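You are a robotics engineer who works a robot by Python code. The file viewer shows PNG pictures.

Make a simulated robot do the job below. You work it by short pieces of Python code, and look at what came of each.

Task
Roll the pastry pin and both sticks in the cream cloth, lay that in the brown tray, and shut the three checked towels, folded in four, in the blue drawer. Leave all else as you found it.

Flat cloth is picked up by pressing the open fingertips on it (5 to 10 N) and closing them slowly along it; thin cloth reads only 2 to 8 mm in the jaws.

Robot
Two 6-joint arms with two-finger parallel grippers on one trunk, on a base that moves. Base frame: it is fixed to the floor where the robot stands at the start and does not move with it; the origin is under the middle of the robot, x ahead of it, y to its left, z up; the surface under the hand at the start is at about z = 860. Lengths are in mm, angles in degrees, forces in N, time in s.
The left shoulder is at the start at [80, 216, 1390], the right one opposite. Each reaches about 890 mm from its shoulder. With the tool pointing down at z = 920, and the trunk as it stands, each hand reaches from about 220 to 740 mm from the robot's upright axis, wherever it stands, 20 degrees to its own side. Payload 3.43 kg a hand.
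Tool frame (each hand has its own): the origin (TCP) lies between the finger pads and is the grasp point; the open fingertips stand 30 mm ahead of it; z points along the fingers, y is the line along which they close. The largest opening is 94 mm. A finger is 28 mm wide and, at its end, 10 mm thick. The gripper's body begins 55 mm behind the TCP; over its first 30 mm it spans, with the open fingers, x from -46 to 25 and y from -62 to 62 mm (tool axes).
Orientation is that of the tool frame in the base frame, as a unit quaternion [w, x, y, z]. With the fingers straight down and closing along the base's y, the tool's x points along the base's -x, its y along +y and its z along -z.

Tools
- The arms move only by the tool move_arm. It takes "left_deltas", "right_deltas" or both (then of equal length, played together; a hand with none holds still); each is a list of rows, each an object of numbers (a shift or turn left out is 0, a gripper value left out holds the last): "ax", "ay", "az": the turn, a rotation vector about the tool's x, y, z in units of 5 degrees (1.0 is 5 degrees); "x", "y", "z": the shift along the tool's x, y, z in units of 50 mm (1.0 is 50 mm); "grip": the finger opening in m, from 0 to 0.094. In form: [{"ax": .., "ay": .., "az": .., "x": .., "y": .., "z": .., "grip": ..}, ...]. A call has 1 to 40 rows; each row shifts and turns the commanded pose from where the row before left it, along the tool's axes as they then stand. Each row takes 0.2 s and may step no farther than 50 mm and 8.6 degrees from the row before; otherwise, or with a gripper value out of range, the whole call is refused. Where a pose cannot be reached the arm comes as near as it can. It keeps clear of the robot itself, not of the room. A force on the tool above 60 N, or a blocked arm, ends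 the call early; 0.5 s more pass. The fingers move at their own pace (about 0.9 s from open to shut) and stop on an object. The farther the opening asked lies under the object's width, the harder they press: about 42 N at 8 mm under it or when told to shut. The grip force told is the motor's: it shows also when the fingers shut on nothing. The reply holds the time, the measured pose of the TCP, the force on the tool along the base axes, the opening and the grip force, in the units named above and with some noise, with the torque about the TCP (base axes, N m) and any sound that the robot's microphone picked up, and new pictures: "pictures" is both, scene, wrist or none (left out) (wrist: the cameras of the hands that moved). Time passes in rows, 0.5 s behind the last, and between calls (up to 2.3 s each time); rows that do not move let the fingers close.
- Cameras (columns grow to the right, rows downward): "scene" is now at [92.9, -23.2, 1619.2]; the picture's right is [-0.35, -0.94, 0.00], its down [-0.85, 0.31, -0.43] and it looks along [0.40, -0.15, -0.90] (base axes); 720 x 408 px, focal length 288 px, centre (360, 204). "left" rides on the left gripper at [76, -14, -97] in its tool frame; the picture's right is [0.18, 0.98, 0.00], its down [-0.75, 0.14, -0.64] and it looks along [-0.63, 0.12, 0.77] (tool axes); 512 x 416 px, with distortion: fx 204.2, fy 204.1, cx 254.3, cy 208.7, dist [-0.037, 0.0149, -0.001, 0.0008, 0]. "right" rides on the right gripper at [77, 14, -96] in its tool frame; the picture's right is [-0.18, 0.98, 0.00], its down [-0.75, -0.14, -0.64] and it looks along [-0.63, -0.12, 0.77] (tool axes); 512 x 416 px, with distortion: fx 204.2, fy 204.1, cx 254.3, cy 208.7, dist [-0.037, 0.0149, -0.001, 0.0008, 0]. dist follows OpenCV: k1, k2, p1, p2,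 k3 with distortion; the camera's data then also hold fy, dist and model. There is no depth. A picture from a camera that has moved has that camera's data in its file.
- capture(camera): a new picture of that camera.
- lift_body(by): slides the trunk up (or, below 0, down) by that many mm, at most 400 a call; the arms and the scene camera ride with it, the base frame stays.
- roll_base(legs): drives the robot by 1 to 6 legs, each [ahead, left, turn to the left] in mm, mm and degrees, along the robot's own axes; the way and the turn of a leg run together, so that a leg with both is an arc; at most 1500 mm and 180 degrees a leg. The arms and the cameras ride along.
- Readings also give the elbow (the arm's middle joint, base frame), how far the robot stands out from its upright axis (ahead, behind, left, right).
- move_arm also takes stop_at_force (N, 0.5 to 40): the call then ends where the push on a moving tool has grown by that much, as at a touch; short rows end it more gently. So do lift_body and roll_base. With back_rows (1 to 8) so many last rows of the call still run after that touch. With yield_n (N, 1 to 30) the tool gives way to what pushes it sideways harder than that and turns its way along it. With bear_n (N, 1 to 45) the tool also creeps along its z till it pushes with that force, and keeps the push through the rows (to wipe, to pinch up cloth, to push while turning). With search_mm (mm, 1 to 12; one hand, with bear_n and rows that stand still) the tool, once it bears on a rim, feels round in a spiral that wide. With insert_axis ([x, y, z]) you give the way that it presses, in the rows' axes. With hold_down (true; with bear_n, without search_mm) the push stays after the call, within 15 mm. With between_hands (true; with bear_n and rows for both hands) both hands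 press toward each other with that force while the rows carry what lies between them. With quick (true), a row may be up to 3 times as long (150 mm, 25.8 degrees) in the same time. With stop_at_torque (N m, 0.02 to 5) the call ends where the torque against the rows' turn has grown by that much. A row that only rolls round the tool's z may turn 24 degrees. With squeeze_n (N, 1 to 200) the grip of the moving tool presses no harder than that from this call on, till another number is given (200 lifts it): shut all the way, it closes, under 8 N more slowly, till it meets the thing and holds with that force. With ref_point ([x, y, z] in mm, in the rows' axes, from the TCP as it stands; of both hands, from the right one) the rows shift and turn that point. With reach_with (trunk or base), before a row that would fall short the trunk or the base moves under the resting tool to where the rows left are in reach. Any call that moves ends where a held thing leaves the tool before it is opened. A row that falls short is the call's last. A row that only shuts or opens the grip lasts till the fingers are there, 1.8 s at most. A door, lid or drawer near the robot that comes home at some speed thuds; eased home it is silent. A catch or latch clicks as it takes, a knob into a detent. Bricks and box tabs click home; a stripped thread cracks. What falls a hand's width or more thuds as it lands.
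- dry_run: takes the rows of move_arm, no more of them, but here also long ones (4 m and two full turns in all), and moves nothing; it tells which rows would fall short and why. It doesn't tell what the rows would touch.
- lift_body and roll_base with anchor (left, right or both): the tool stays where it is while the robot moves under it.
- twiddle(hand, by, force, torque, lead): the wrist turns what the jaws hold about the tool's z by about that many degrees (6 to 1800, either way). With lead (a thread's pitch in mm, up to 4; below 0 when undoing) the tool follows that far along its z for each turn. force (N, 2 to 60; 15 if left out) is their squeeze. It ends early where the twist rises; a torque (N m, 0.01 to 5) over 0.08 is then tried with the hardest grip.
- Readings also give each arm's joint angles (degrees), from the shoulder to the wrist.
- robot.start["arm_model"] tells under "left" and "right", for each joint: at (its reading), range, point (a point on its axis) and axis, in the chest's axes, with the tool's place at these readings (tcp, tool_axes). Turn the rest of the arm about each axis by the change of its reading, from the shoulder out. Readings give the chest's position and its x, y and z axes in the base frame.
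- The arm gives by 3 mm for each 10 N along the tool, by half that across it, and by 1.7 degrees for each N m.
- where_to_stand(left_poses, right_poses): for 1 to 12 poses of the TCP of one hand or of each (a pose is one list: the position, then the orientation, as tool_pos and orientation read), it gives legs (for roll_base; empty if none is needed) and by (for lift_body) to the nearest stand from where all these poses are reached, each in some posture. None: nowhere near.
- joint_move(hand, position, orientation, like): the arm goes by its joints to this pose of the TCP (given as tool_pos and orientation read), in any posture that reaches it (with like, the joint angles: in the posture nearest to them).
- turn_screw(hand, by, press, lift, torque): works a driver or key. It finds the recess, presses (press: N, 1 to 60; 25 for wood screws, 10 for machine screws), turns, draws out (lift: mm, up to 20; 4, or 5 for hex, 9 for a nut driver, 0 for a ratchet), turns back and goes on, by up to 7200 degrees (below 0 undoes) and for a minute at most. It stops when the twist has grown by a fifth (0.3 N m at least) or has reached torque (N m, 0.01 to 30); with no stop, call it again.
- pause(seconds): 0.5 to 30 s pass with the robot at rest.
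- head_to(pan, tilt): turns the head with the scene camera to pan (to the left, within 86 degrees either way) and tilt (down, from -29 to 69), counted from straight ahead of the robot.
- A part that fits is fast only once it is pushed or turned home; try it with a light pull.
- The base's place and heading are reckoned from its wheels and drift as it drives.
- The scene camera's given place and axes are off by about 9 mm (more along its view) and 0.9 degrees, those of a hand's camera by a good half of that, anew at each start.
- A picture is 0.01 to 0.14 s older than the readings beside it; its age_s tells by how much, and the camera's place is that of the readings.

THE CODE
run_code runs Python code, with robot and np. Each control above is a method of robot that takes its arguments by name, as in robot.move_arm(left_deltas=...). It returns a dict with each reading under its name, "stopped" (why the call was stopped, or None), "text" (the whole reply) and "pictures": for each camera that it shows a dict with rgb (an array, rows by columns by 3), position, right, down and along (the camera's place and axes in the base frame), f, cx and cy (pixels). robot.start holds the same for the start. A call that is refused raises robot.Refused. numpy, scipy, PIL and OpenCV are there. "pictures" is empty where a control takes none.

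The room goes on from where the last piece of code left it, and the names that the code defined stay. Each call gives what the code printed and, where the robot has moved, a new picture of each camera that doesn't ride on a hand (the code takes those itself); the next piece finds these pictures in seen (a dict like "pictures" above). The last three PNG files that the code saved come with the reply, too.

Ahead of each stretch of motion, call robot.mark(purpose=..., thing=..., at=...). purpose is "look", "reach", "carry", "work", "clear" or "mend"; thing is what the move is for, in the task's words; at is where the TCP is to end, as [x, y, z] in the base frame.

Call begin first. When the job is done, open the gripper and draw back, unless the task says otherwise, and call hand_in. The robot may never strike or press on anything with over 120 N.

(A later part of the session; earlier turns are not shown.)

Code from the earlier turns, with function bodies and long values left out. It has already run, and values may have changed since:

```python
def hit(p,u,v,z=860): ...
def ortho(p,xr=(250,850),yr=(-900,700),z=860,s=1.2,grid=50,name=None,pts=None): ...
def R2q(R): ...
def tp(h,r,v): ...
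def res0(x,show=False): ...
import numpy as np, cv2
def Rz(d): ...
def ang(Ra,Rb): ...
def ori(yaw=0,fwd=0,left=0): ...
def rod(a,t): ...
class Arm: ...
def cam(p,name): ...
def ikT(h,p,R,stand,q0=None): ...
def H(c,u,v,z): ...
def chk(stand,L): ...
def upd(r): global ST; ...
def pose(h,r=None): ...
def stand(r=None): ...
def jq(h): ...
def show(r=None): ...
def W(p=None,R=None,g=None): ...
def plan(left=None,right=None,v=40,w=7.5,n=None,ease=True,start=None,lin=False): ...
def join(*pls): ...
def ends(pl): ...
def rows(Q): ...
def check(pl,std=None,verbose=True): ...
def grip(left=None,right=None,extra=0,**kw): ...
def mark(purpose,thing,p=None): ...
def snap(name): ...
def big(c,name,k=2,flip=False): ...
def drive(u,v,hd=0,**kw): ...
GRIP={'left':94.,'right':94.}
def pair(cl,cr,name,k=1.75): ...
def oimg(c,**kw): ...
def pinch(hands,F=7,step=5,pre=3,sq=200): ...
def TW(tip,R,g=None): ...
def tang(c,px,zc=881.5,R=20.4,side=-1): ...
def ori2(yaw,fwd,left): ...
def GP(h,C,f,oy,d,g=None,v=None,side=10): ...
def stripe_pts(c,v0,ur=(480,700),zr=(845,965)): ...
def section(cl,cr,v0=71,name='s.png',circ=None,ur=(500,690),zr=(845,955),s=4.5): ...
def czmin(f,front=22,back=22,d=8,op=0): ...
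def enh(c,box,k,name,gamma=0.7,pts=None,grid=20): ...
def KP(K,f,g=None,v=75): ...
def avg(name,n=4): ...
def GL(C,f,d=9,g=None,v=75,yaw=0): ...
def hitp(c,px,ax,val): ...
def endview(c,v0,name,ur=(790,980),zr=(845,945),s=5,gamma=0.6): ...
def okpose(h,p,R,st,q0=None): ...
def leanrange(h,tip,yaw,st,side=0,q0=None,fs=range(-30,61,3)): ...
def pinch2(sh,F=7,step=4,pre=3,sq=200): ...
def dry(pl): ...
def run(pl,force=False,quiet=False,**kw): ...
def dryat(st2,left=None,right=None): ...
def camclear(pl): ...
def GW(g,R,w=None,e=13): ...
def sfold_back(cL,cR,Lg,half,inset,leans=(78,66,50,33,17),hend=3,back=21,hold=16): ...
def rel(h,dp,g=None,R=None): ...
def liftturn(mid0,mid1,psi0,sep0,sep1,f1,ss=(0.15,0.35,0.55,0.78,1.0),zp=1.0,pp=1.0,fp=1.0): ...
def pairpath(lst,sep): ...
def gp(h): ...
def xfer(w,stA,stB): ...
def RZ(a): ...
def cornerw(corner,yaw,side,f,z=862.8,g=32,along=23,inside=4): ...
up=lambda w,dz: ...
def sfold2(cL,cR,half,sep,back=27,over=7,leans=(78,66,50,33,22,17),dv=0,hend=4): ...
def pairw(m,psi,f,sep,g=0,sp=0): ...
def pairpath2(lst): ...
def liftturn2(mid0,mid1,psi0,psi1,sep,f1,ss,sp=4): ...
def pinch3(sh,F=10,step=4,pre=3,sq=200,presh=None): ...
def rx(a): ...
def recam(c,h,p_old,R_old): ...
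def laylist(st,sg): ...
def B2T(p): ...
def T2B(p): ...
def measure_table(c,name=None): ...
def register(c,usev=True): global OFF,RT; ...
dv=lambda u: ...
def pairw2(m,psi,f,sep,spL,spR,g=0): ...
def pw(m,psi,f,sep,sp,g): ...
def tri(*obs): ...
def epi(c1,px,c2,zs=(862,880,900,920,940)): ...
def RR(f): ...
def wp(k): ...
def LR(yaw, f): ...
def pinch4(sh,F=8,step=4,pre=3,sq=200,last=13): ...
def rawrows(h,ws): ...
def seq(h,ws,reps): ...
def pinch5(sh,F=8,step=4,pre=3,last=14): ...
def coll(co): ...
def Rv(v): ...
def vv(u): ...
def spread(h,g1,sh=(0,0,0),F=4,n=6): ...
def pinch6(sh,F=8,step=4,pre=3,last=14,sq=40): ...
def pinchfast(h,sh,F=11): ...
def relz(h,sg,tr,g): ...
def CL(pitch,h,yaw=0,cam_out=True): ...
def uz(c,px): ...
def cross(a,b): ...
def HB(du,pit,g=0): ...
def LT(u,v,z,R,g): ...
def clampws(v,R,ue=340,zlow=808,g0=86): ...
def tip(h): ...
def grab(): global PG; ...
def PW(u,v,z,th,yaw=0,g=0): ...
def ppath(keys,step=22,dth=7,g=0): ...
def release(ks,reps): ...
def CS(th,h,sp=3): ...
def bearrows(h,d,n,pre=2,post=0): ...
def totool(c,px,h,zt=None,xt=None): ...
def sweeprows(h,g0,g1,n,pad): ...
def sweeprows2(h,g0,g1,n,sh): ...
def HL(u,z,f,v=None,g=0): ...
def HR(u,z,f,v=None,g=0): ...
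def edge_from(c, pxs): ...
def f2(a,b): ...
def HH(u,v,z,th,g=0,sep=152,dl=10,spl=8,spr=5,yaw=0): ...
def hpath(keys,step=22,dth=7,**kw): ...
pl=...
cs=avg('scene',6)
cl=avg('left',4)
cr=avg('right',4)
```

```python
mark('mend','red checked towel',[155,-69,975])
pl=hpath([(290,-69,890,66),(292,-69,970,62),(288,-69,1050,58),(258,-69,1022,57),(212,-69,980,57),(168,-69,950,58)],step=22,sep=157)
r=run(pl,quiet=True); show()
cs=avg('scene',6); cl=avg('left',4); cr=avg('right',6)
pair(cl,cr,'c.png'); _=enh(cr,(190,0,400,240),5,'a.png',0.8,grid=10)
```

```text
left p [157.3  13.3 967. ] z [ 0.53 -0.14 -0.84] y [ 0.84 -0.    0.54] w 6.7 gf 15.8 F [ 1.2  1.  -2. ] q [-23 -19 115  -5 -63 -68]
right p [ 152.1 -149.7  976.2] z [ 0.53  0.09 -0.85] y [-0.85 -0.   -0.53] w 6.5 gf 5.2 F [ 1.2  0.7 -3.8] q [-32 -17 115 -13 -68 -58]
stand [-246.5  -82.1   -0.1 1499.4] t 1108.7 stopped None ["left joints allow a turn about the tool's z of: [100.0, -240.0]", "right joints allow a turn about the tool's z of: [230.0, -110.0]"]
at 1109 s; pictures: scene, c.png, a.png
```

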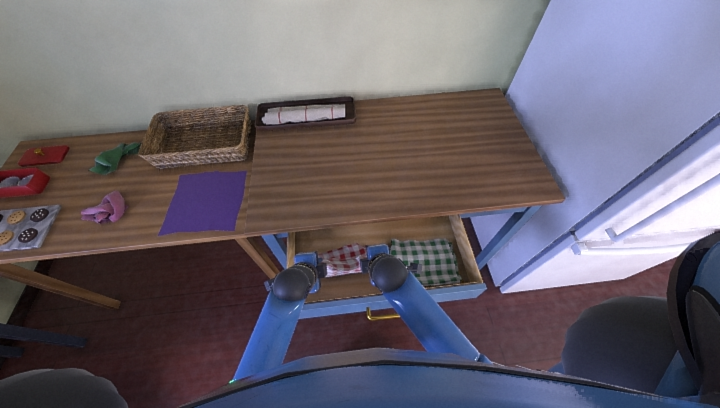

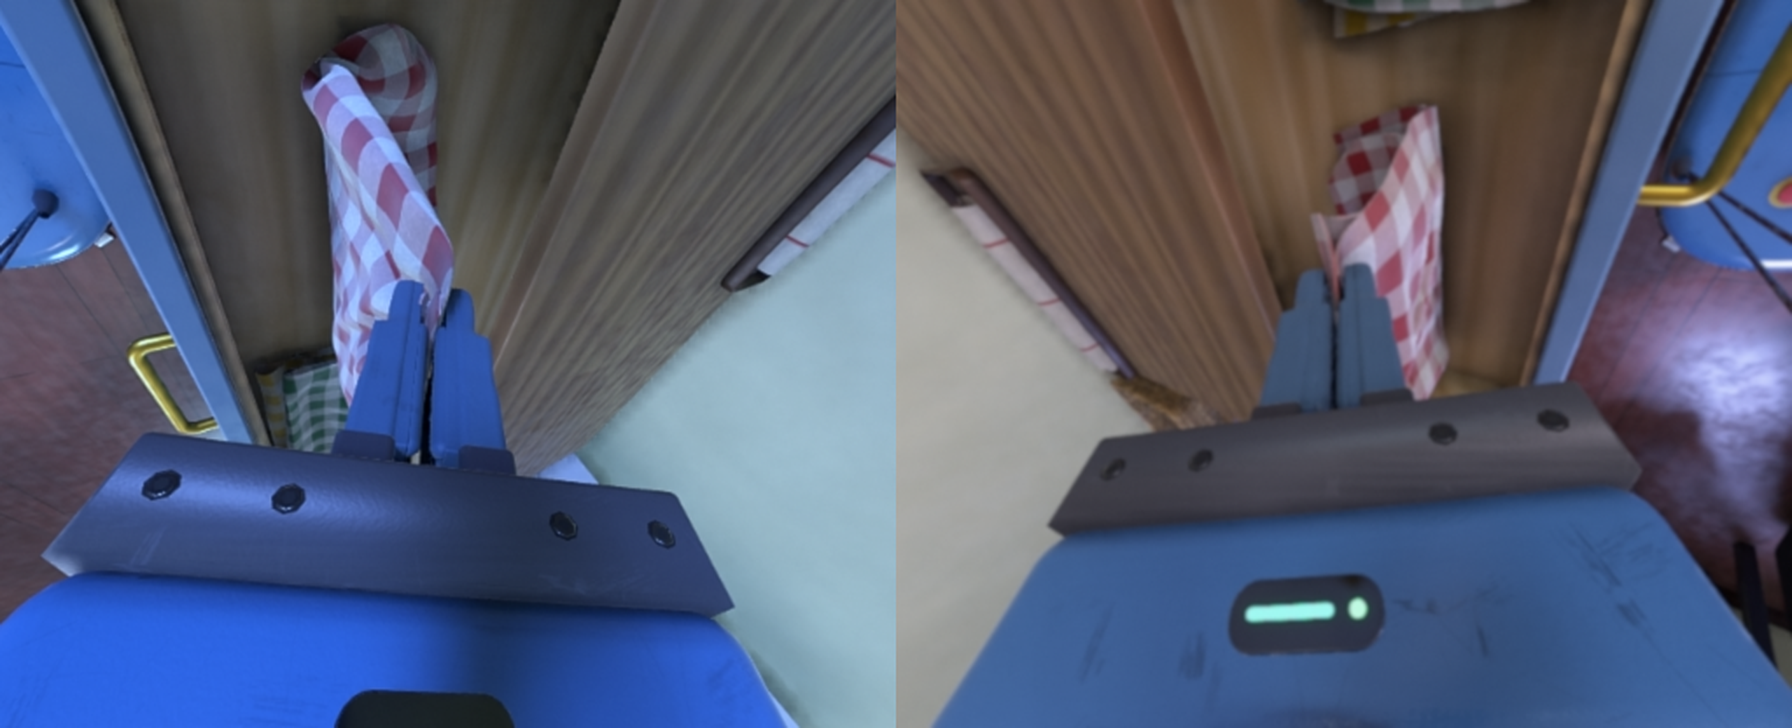

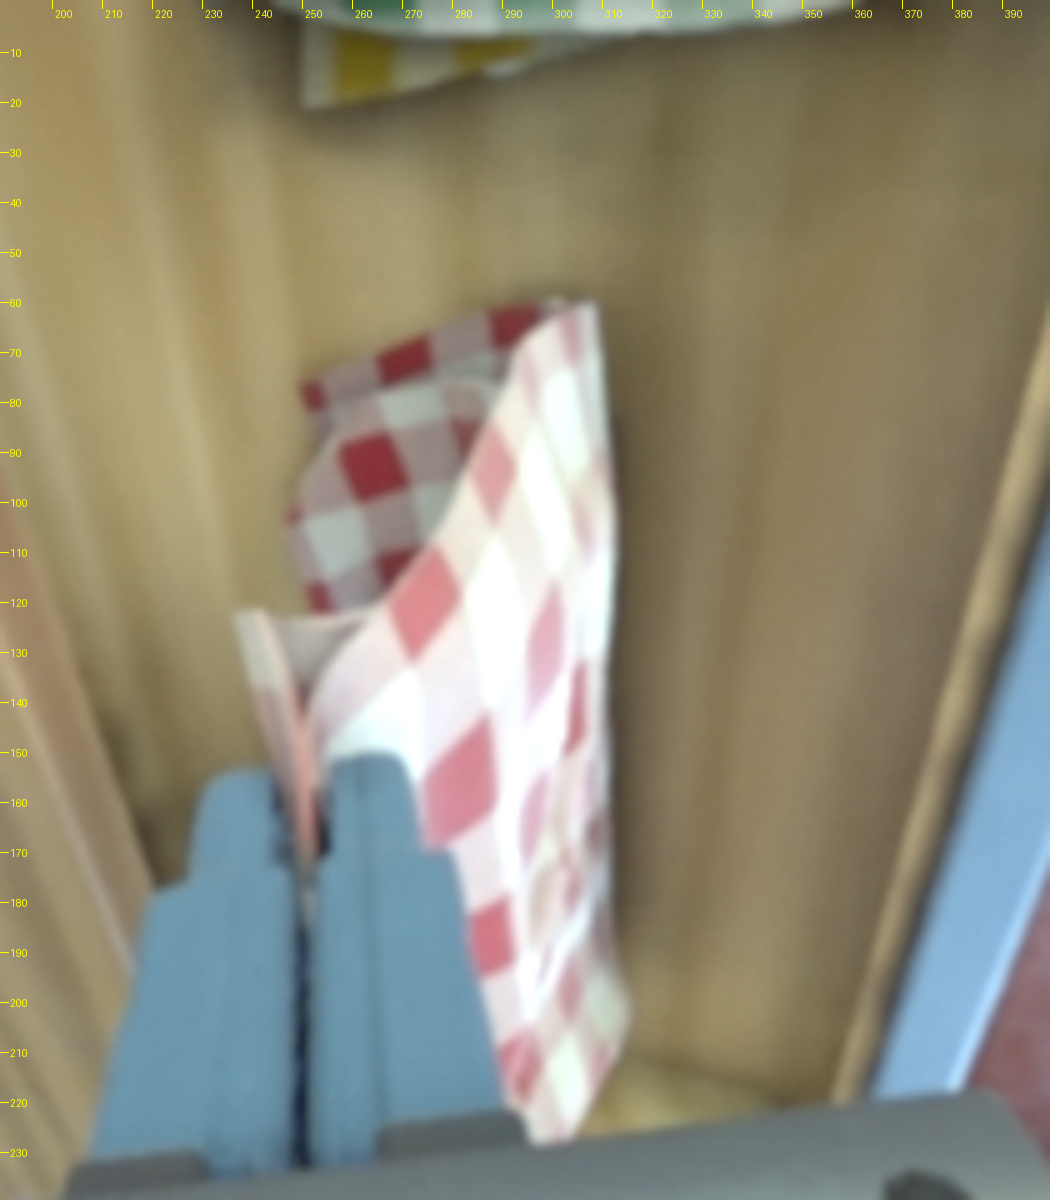

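```python
mark('work','red checked towel',[283,-69,922])
pl=hpath([(168,-69,950,58),(140,-69,1005,54),(120,-69,1066,50)],step=20,sep=157,dl=16)
r=run(pl,quiet=True); show()
cs=avg('scene',6); cl=avg('left',4); cr=avg('right',6)
pair(cl,cr,'c.png'); _=enh(cs,(280,240,400,320),12,'b.png',2.0,grid=10)
```

```text
left p [ 112.    13.9 1076.9] z [ 0.64 -0.14 -0.76] y [0.77 0.01 0.64] w 6.7 gf 14.7 F [-1.2  0.2 -2.5] q [-32 -28 138 -13 -71 -61]
right p [ 100.4 -149.2 1088.8] z [ 0.64  0.09 -0.76] y [-0.77 -0.   -0.64] w 6.5 gf 5.8 F [ 1.4  0.4 -4.7] q [-44 -25 138 -23 -80 -51]
stand [-246.4  -82.    -0.1 1499.4] t 1111.2 stopped None ["left joints allow a turn about the tool's z of: [110.0, -230.0]", "right joints allow a turn about the tool's z of: [220.0, -120.0]"]
at 1112 s; pictures: scene, c.png, b.png
```

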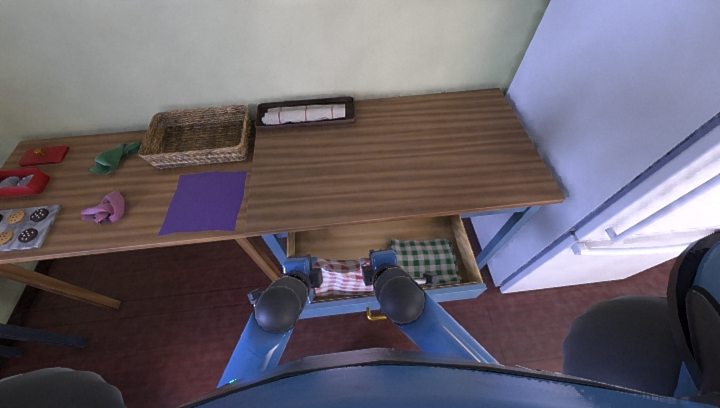

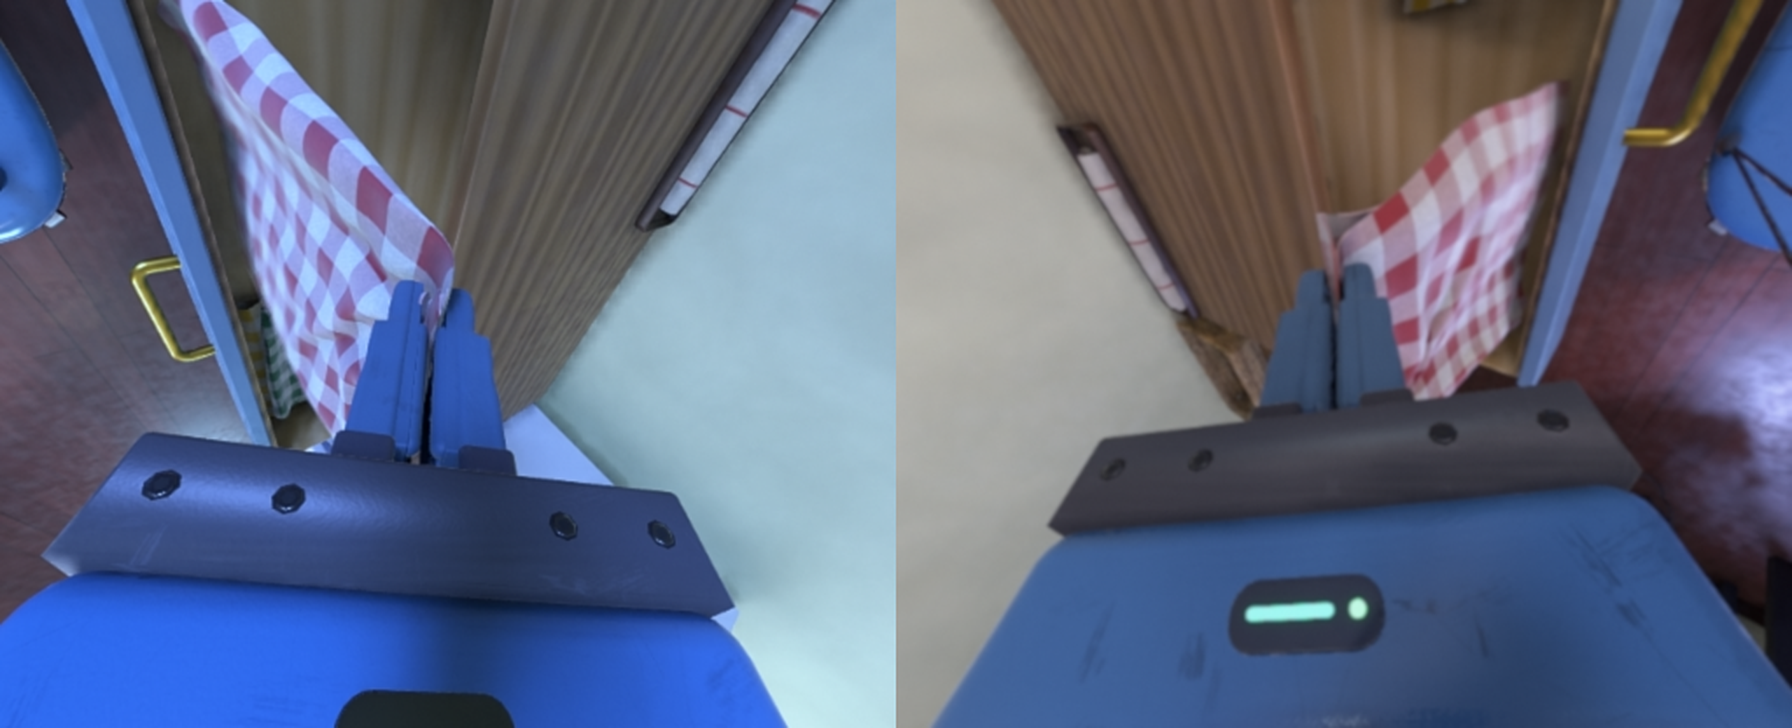

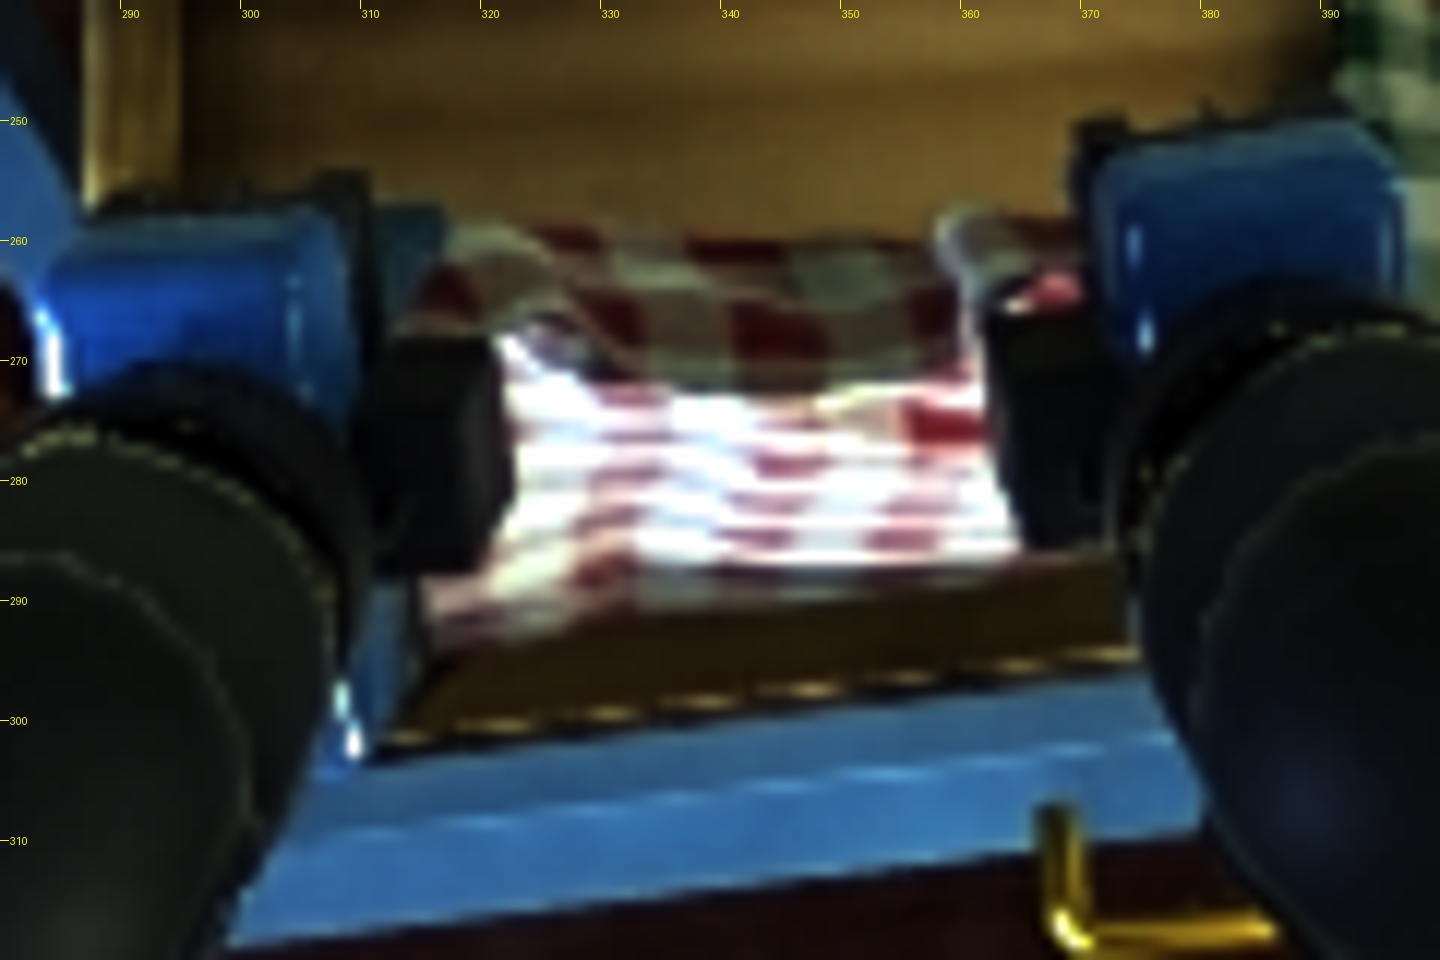

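```python
pl=hpath([(120,-69,1066,50),(134,-69,1044,51),(152,-69,1029,52),(187,-69,1009,55),(241,-69,960,60),(298,-69,895,66)],step=14,sep=157,dl=16)
r=run(pl,quiet=True); show()
cs=avg('scene',6); cl=avg('left',4); cr=avg('right',4)
pair(cl,cr,'c.png'); _=ortho(cs,(60,400),(-300,180),z=733,s=3,grid=20,name='b.png')
_=ortho(cr,(80,340),(-240,100),z=734,s=3.5,grid=20,name='a.png')
```

```text
left p [292.3  14.2 906.5] z [ 0.4  -0.14 -0.9 ] y [ 0.91 -0.01  0.41] w 6.7 gf 15.3 F [-0.7  1.1  1.3] q [-14   5  82   3 -62 -79]
right p [ 287.1 -151.5  922.8] z [ 0.41  0.09 -0.91] y [-0.91  0.01 -0.41] w 6.5 gf 5.1 F [-0.9  0.7 -1.7] q [-19   6  85  -3 -66 -71]
stand [-246.1  -82.1   -0.1 1499.4] t 1117.9 stopped None ["left joints allow a turn about the tool's z of: [90.0, -250.0]", "right joints allow a turn about the tool's z of: [240.0, -100.0]"]
at 1118 s; pictures: scene, c.png, b.png, a.png
```

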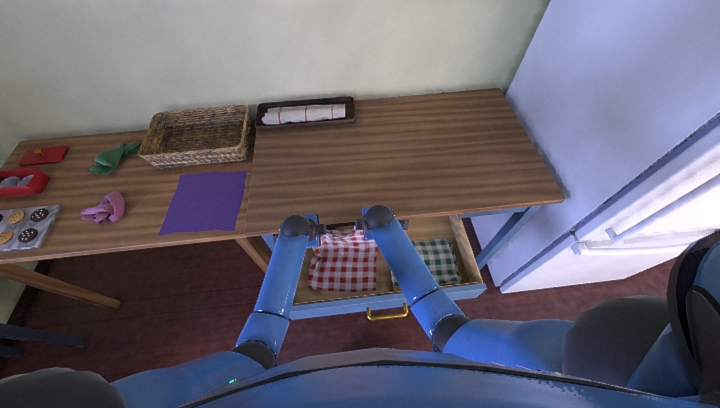

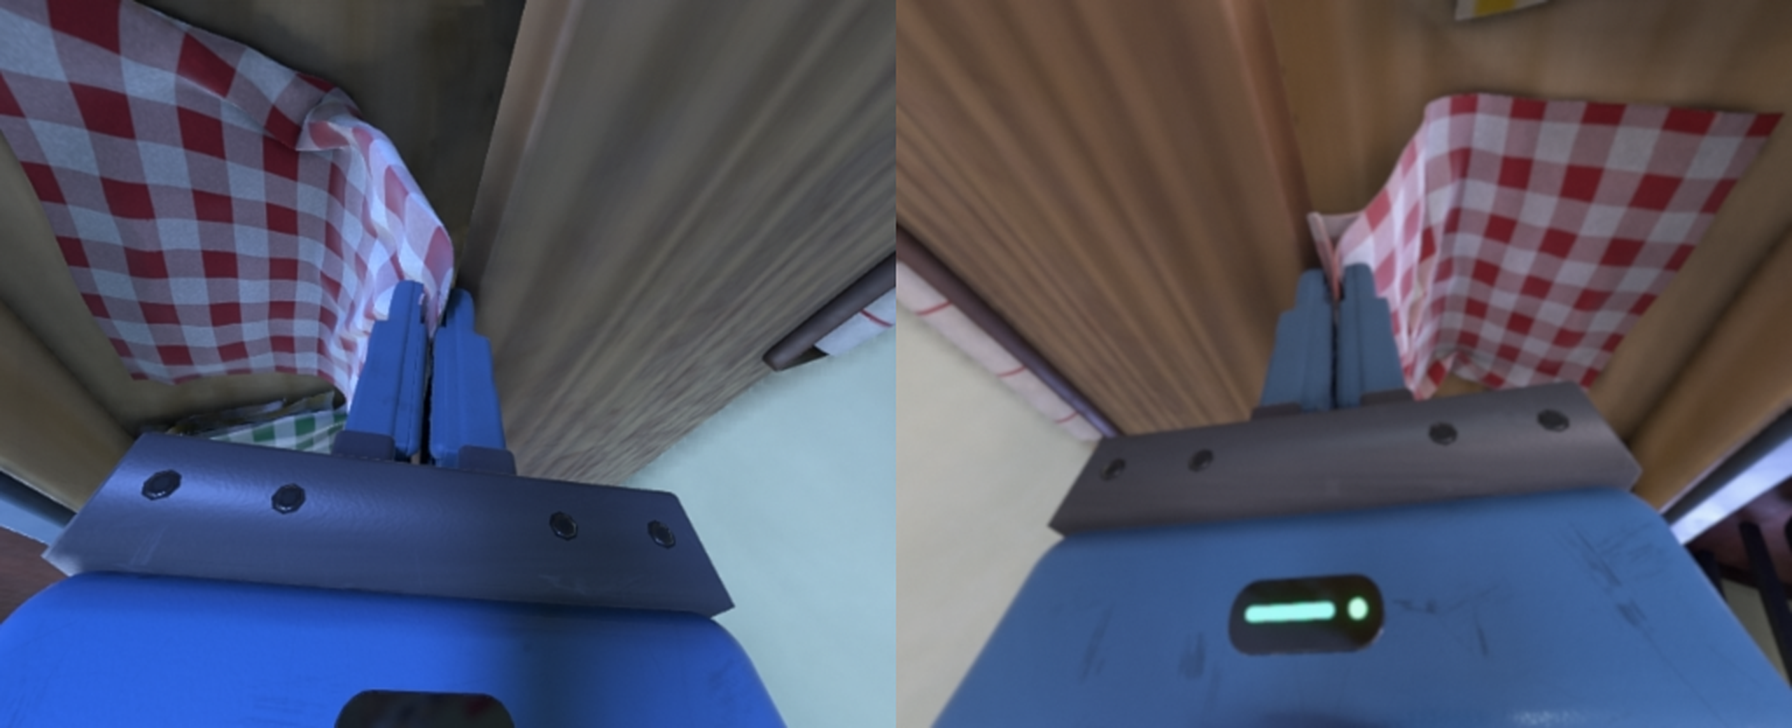

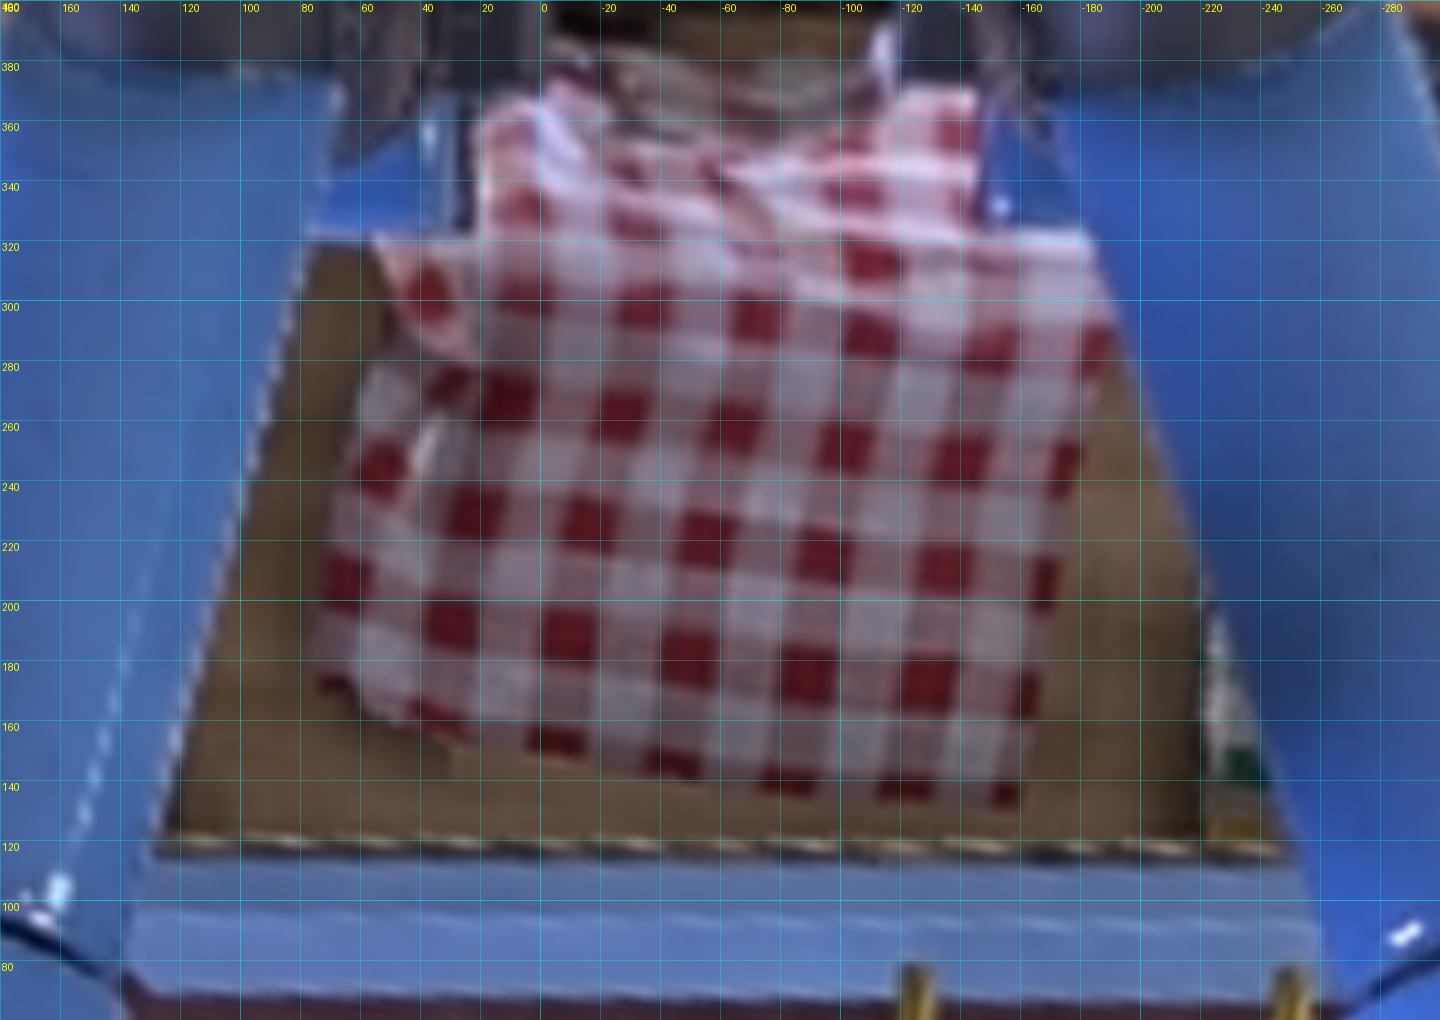

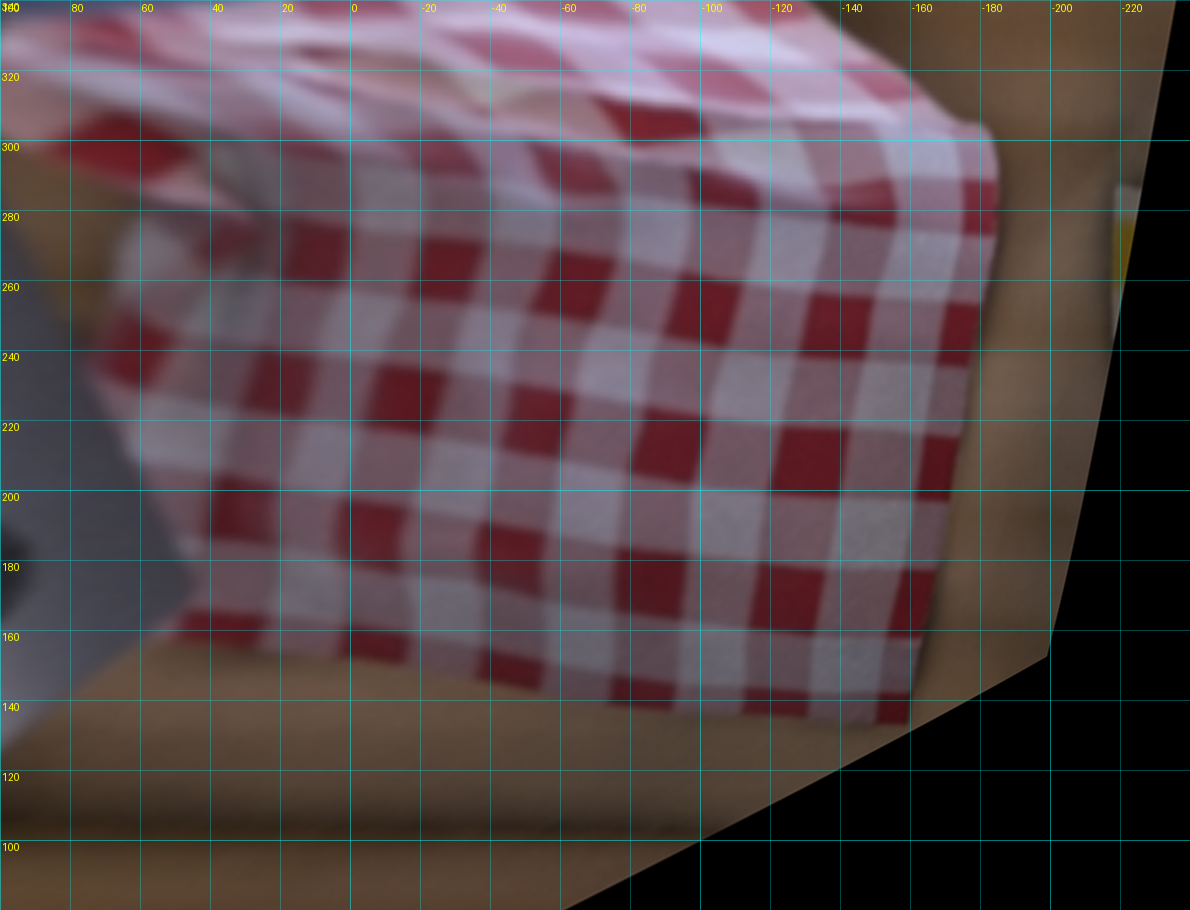

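```python
def hpath2(keys,step=22,dth=7,**kw):
    from scipy.interpolate import PchipInterpolator
    K=np.array(keys,float); d=np.diff(K,axis=0)
    L=np.maximum(np.linalg.norm(d[:,:3],axis=1)/step,np.abs(d[:,3])/dth); s=np.r_[0,np.cumsum(L)]
    n=int(np.ceil(s[-1]))+2; vel=np.minimum(1,np.minimum((np.arange(n)+1)/3.0,(n-np.arange(n))/3.0)); t=np.r_[0,np.cumsum(vel)]/vel.sum()
    P=PchipInterpolator(s,K)(t*s[-1])
    return {h:[(*pose(h)[:2],GRIP[h])]+[tuple(HH(*p[:4],yaw=p[4],dl=p[5],**kw)[h]) for p in P[1:]] for h in ('left','right')}
mark('work','red checked towel',[178,-56,784])
pl=hpath2([(298,-69,895,66,0,16),(294,-69,862,69,-4,14),(268,-67,820,73,-7,10),(226,-62,781,78,-8,7),(182,-56,755,82,-8,5)],step=14,sep=157)
d=dry(pl)
for h in pl:
    p,R,g=pl[h][-1]; T=p+30*R[:,2]
    cs_=[p+R@np.array([x,y,z]) for x in (-46,25) for y in (-46,46) for z in (-55,-85)]
    c=min(cs_,key=lambda q:q[0]+max(0,q[2]-828)*5); print(h,'tips',T.round(0),'rail',c.round(0),'cam',(p+R@np.array([77,0,-96])).round(0))
```

```text
DRY: every row is in reach
left tips [194.  22. 750.] rail [142.  66. 824.] cam [191. 117. 863.]
right tips [ 171. -134.  755.] rail [ 110. -158.  830.] cam [ 142. -218.  873.]
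at 1118 s; pictures: scene
```

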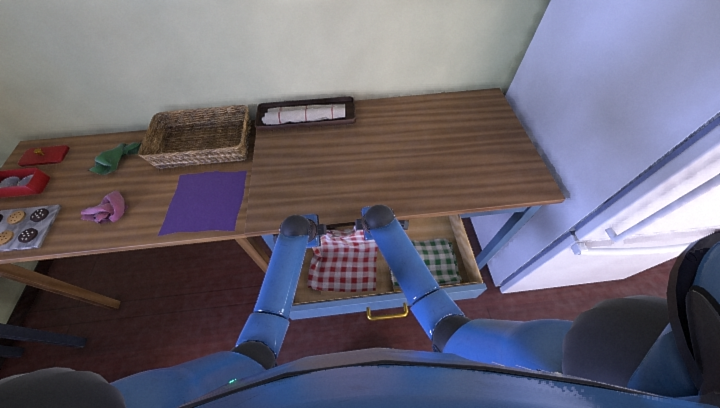

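```python
pl=hpath2([(298,-69,895,66,0,16),(294,-69,862,69,-4,14),(268,-67,820,73,-7,10),(226,-62,781,78,-8,5),(182,-57,756,82,-8,2)],step=14,sep=157)
r=run(pl,quiet=True); show()
cs=avg('scene',6); cl=avg('left',4); cr=avg('right',4)
pair(cl,cr,'c.png'); _=ortho(cs,(60,400),(-300,180),z=738,s=3,grid=20,name='b.png')
_=ortho(cr,(80,360),(-240,100),z=736,s=3.5,grid=20,name='a.png')
```

```text
left p [189.1  25.8 784.2] z [ 0.11 -0.16 -0.98] y [ 0.98 -0.13  0.14] w 6.7 gf 15.2 F [ 2.6 -0.7 -0.5] q [-13   4  64   9 -60 -89]
right p [ 165.6 -136.8  786.3] z [ 0.15  0.06 -0.99] y [-0.98  0.14 -0.14] w 6.5 gf 5.2 F [ 0.9  2.1 -2. ] q [-26   3  66  -1 -59 -56]
stand [-246.2  -82.1   -0.1 1499.4] t 1121.5 stopped None ["left joints allow a turn about the tool's z of: [80.0, -260.0]", "right joints allow a turn about the tool's z of: [220.0, -110.0]"]
at 1122 s; pictures: scene, c.png, b.png, a.png
```

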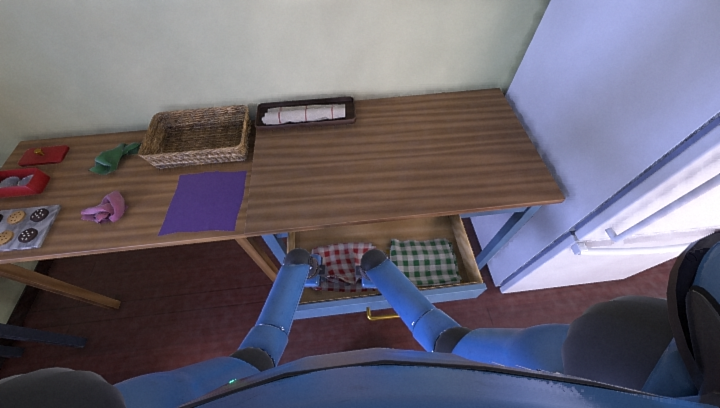

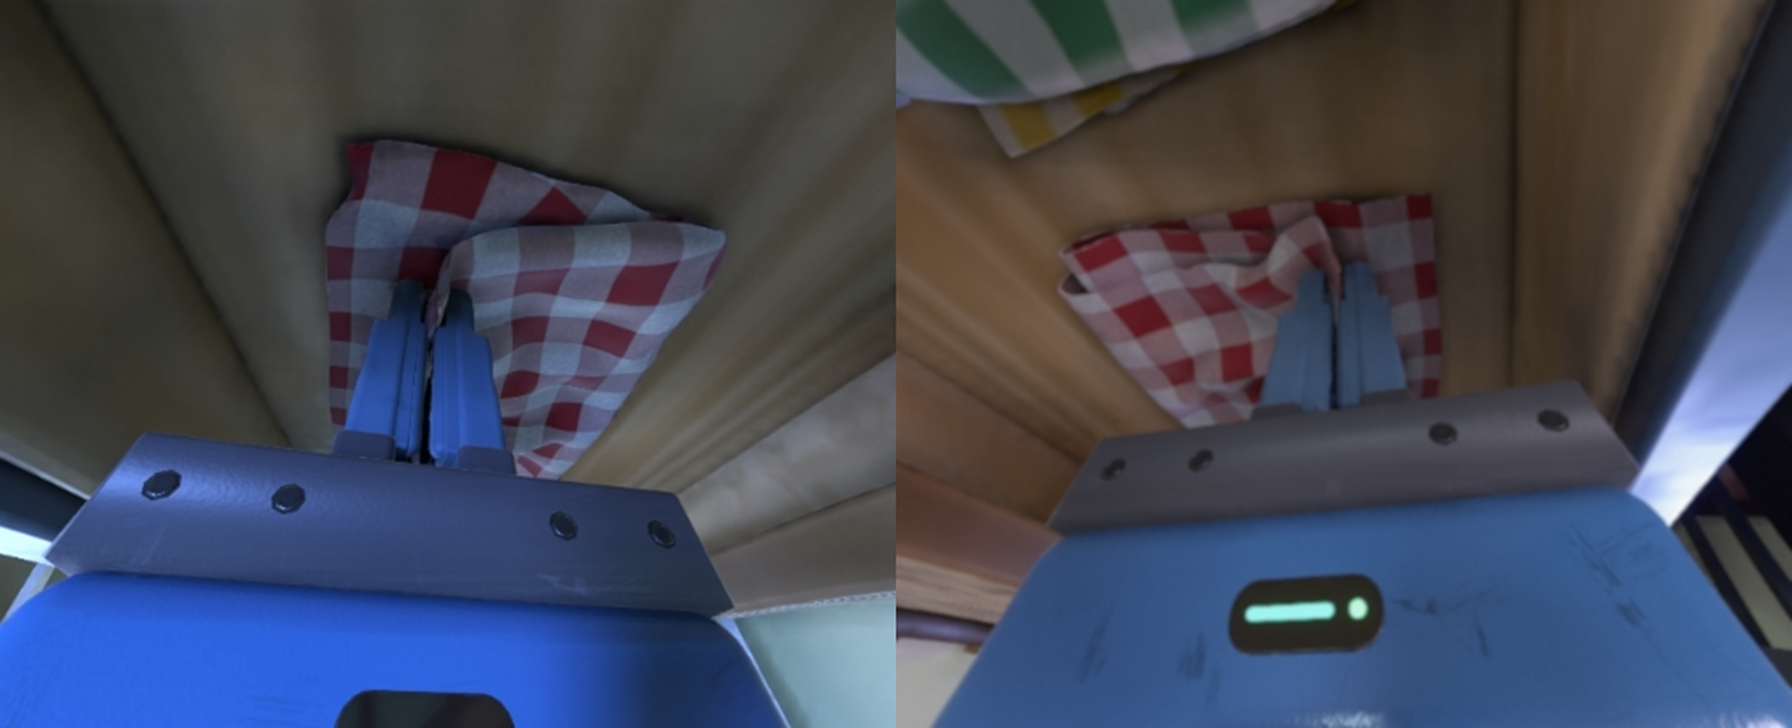

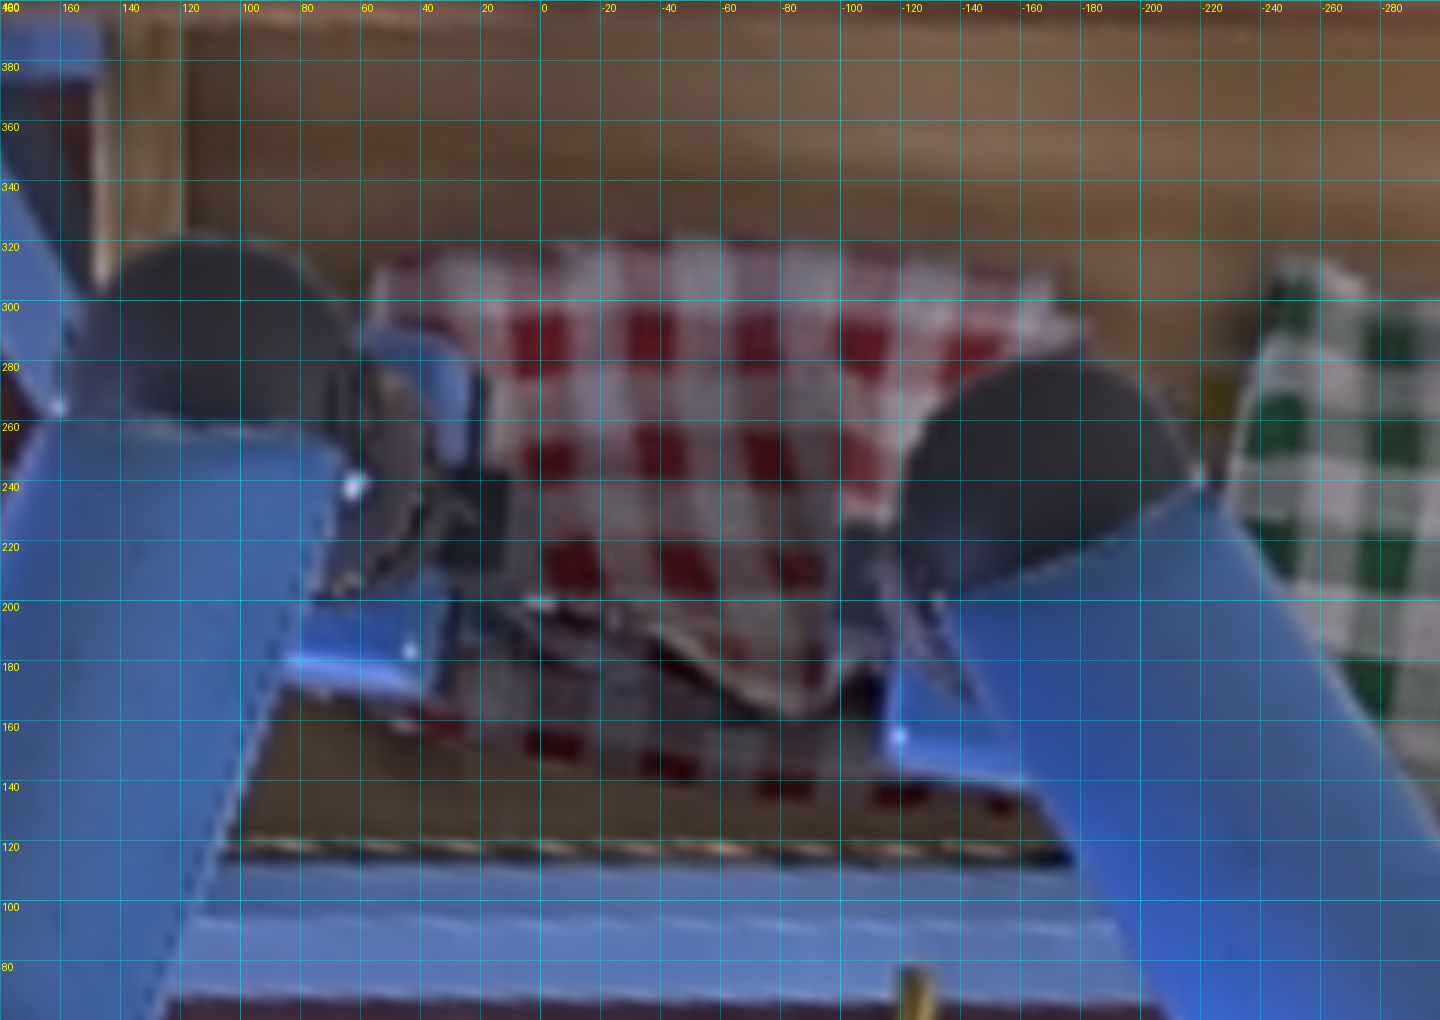

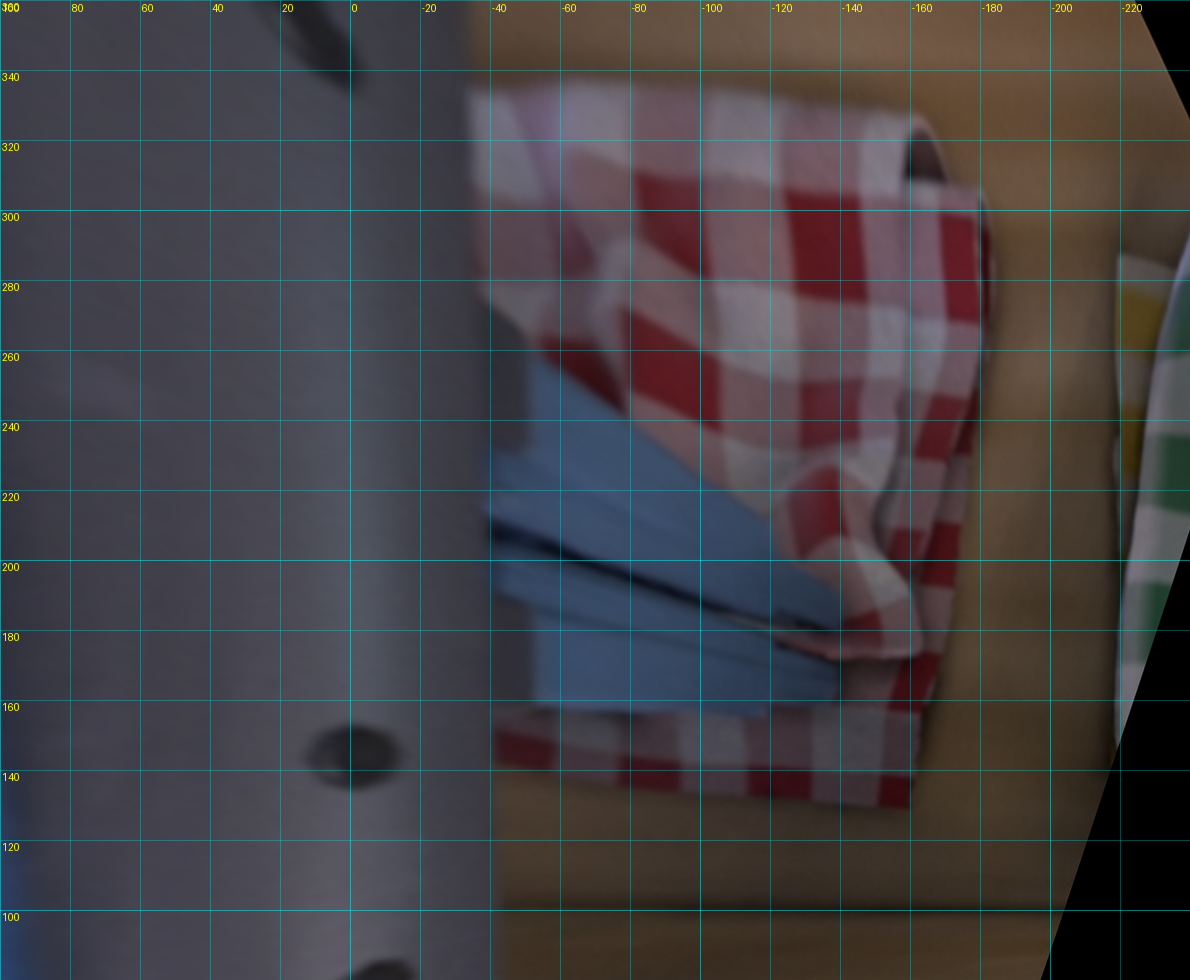

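```python
mark('clear','red checked towel',[165,-57,915])
ks=[(174,-57,759,82,-7,0),(165,-57,760,83,-6,0),(163,-57,759,83,-6,28),(163,-57,759,83,-6,28),(160,-57,785,80,-6,32),(163,-57,825,74,-4,38),(172,-57,890,64,-2,48)]
reps=[1,2,1,2,2,2,3]
ws=[HH(*k[:4],yaw=k[4],g=k[5],dl=2,sep=158) for k in ks]
pl={h:seq(h,[w[h] for w in ws],reps) for h in ('left','right')}
m=[]
for h in pl:
    for p,R,g in pl[h]:
        for x in (-46,25):
            for y in (-(max(46,g/2+25)),max(46,g/2+25)):
                for z in (-55,-70,-85):
                    q=p+R@np.array([x,y,z]); m.append(max(q[0]-102,q[2]-828))
print('min clearance',min(m))
r=run(pl,quiet=True); show()
cs=avg('scene',6); cl=avg('left',4); cr=avg('right',4)
pair(cl,cr,'c.png'); _=ortho(cs,(60,400),(-300,180),z=738,s=3,grid=20,name='b.png')
_=ortho(cr,(80,360),(-240,100),z=738,s=3.5,grid=20,name='a.png')
```

```text
min clearance 6.292831610017288
left p [161.8  25.6 915. ] z [ 0.42 -0.16 -0.89] y [ 0.9  -0.04  0.43] w 47.5 gf 0.1 F [ 0.6  0.  -1.6] q [-17 -16 105   2 -62 -77]
right p [ 156.5 -139.4  916.8] z [ 0.44  0.07 -0.9 ] y [-0.9   0.03 -0.44] w 48.5 gf 0.1 F [ 0.9  0.5 -3. ] q [-32 -13 103 -10 -66 -55]
stand [-246.7  -82.    -0.1 1499.4] t 1125.7 stopped None ["left joints allow a turn about the tool's z of: [90.0, -240.0]", "right joints allow a turn about the tool's z of: [220.0, -110.0]"]
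at 1126 s; pictures: scene, c.png, b.png, a.png
```

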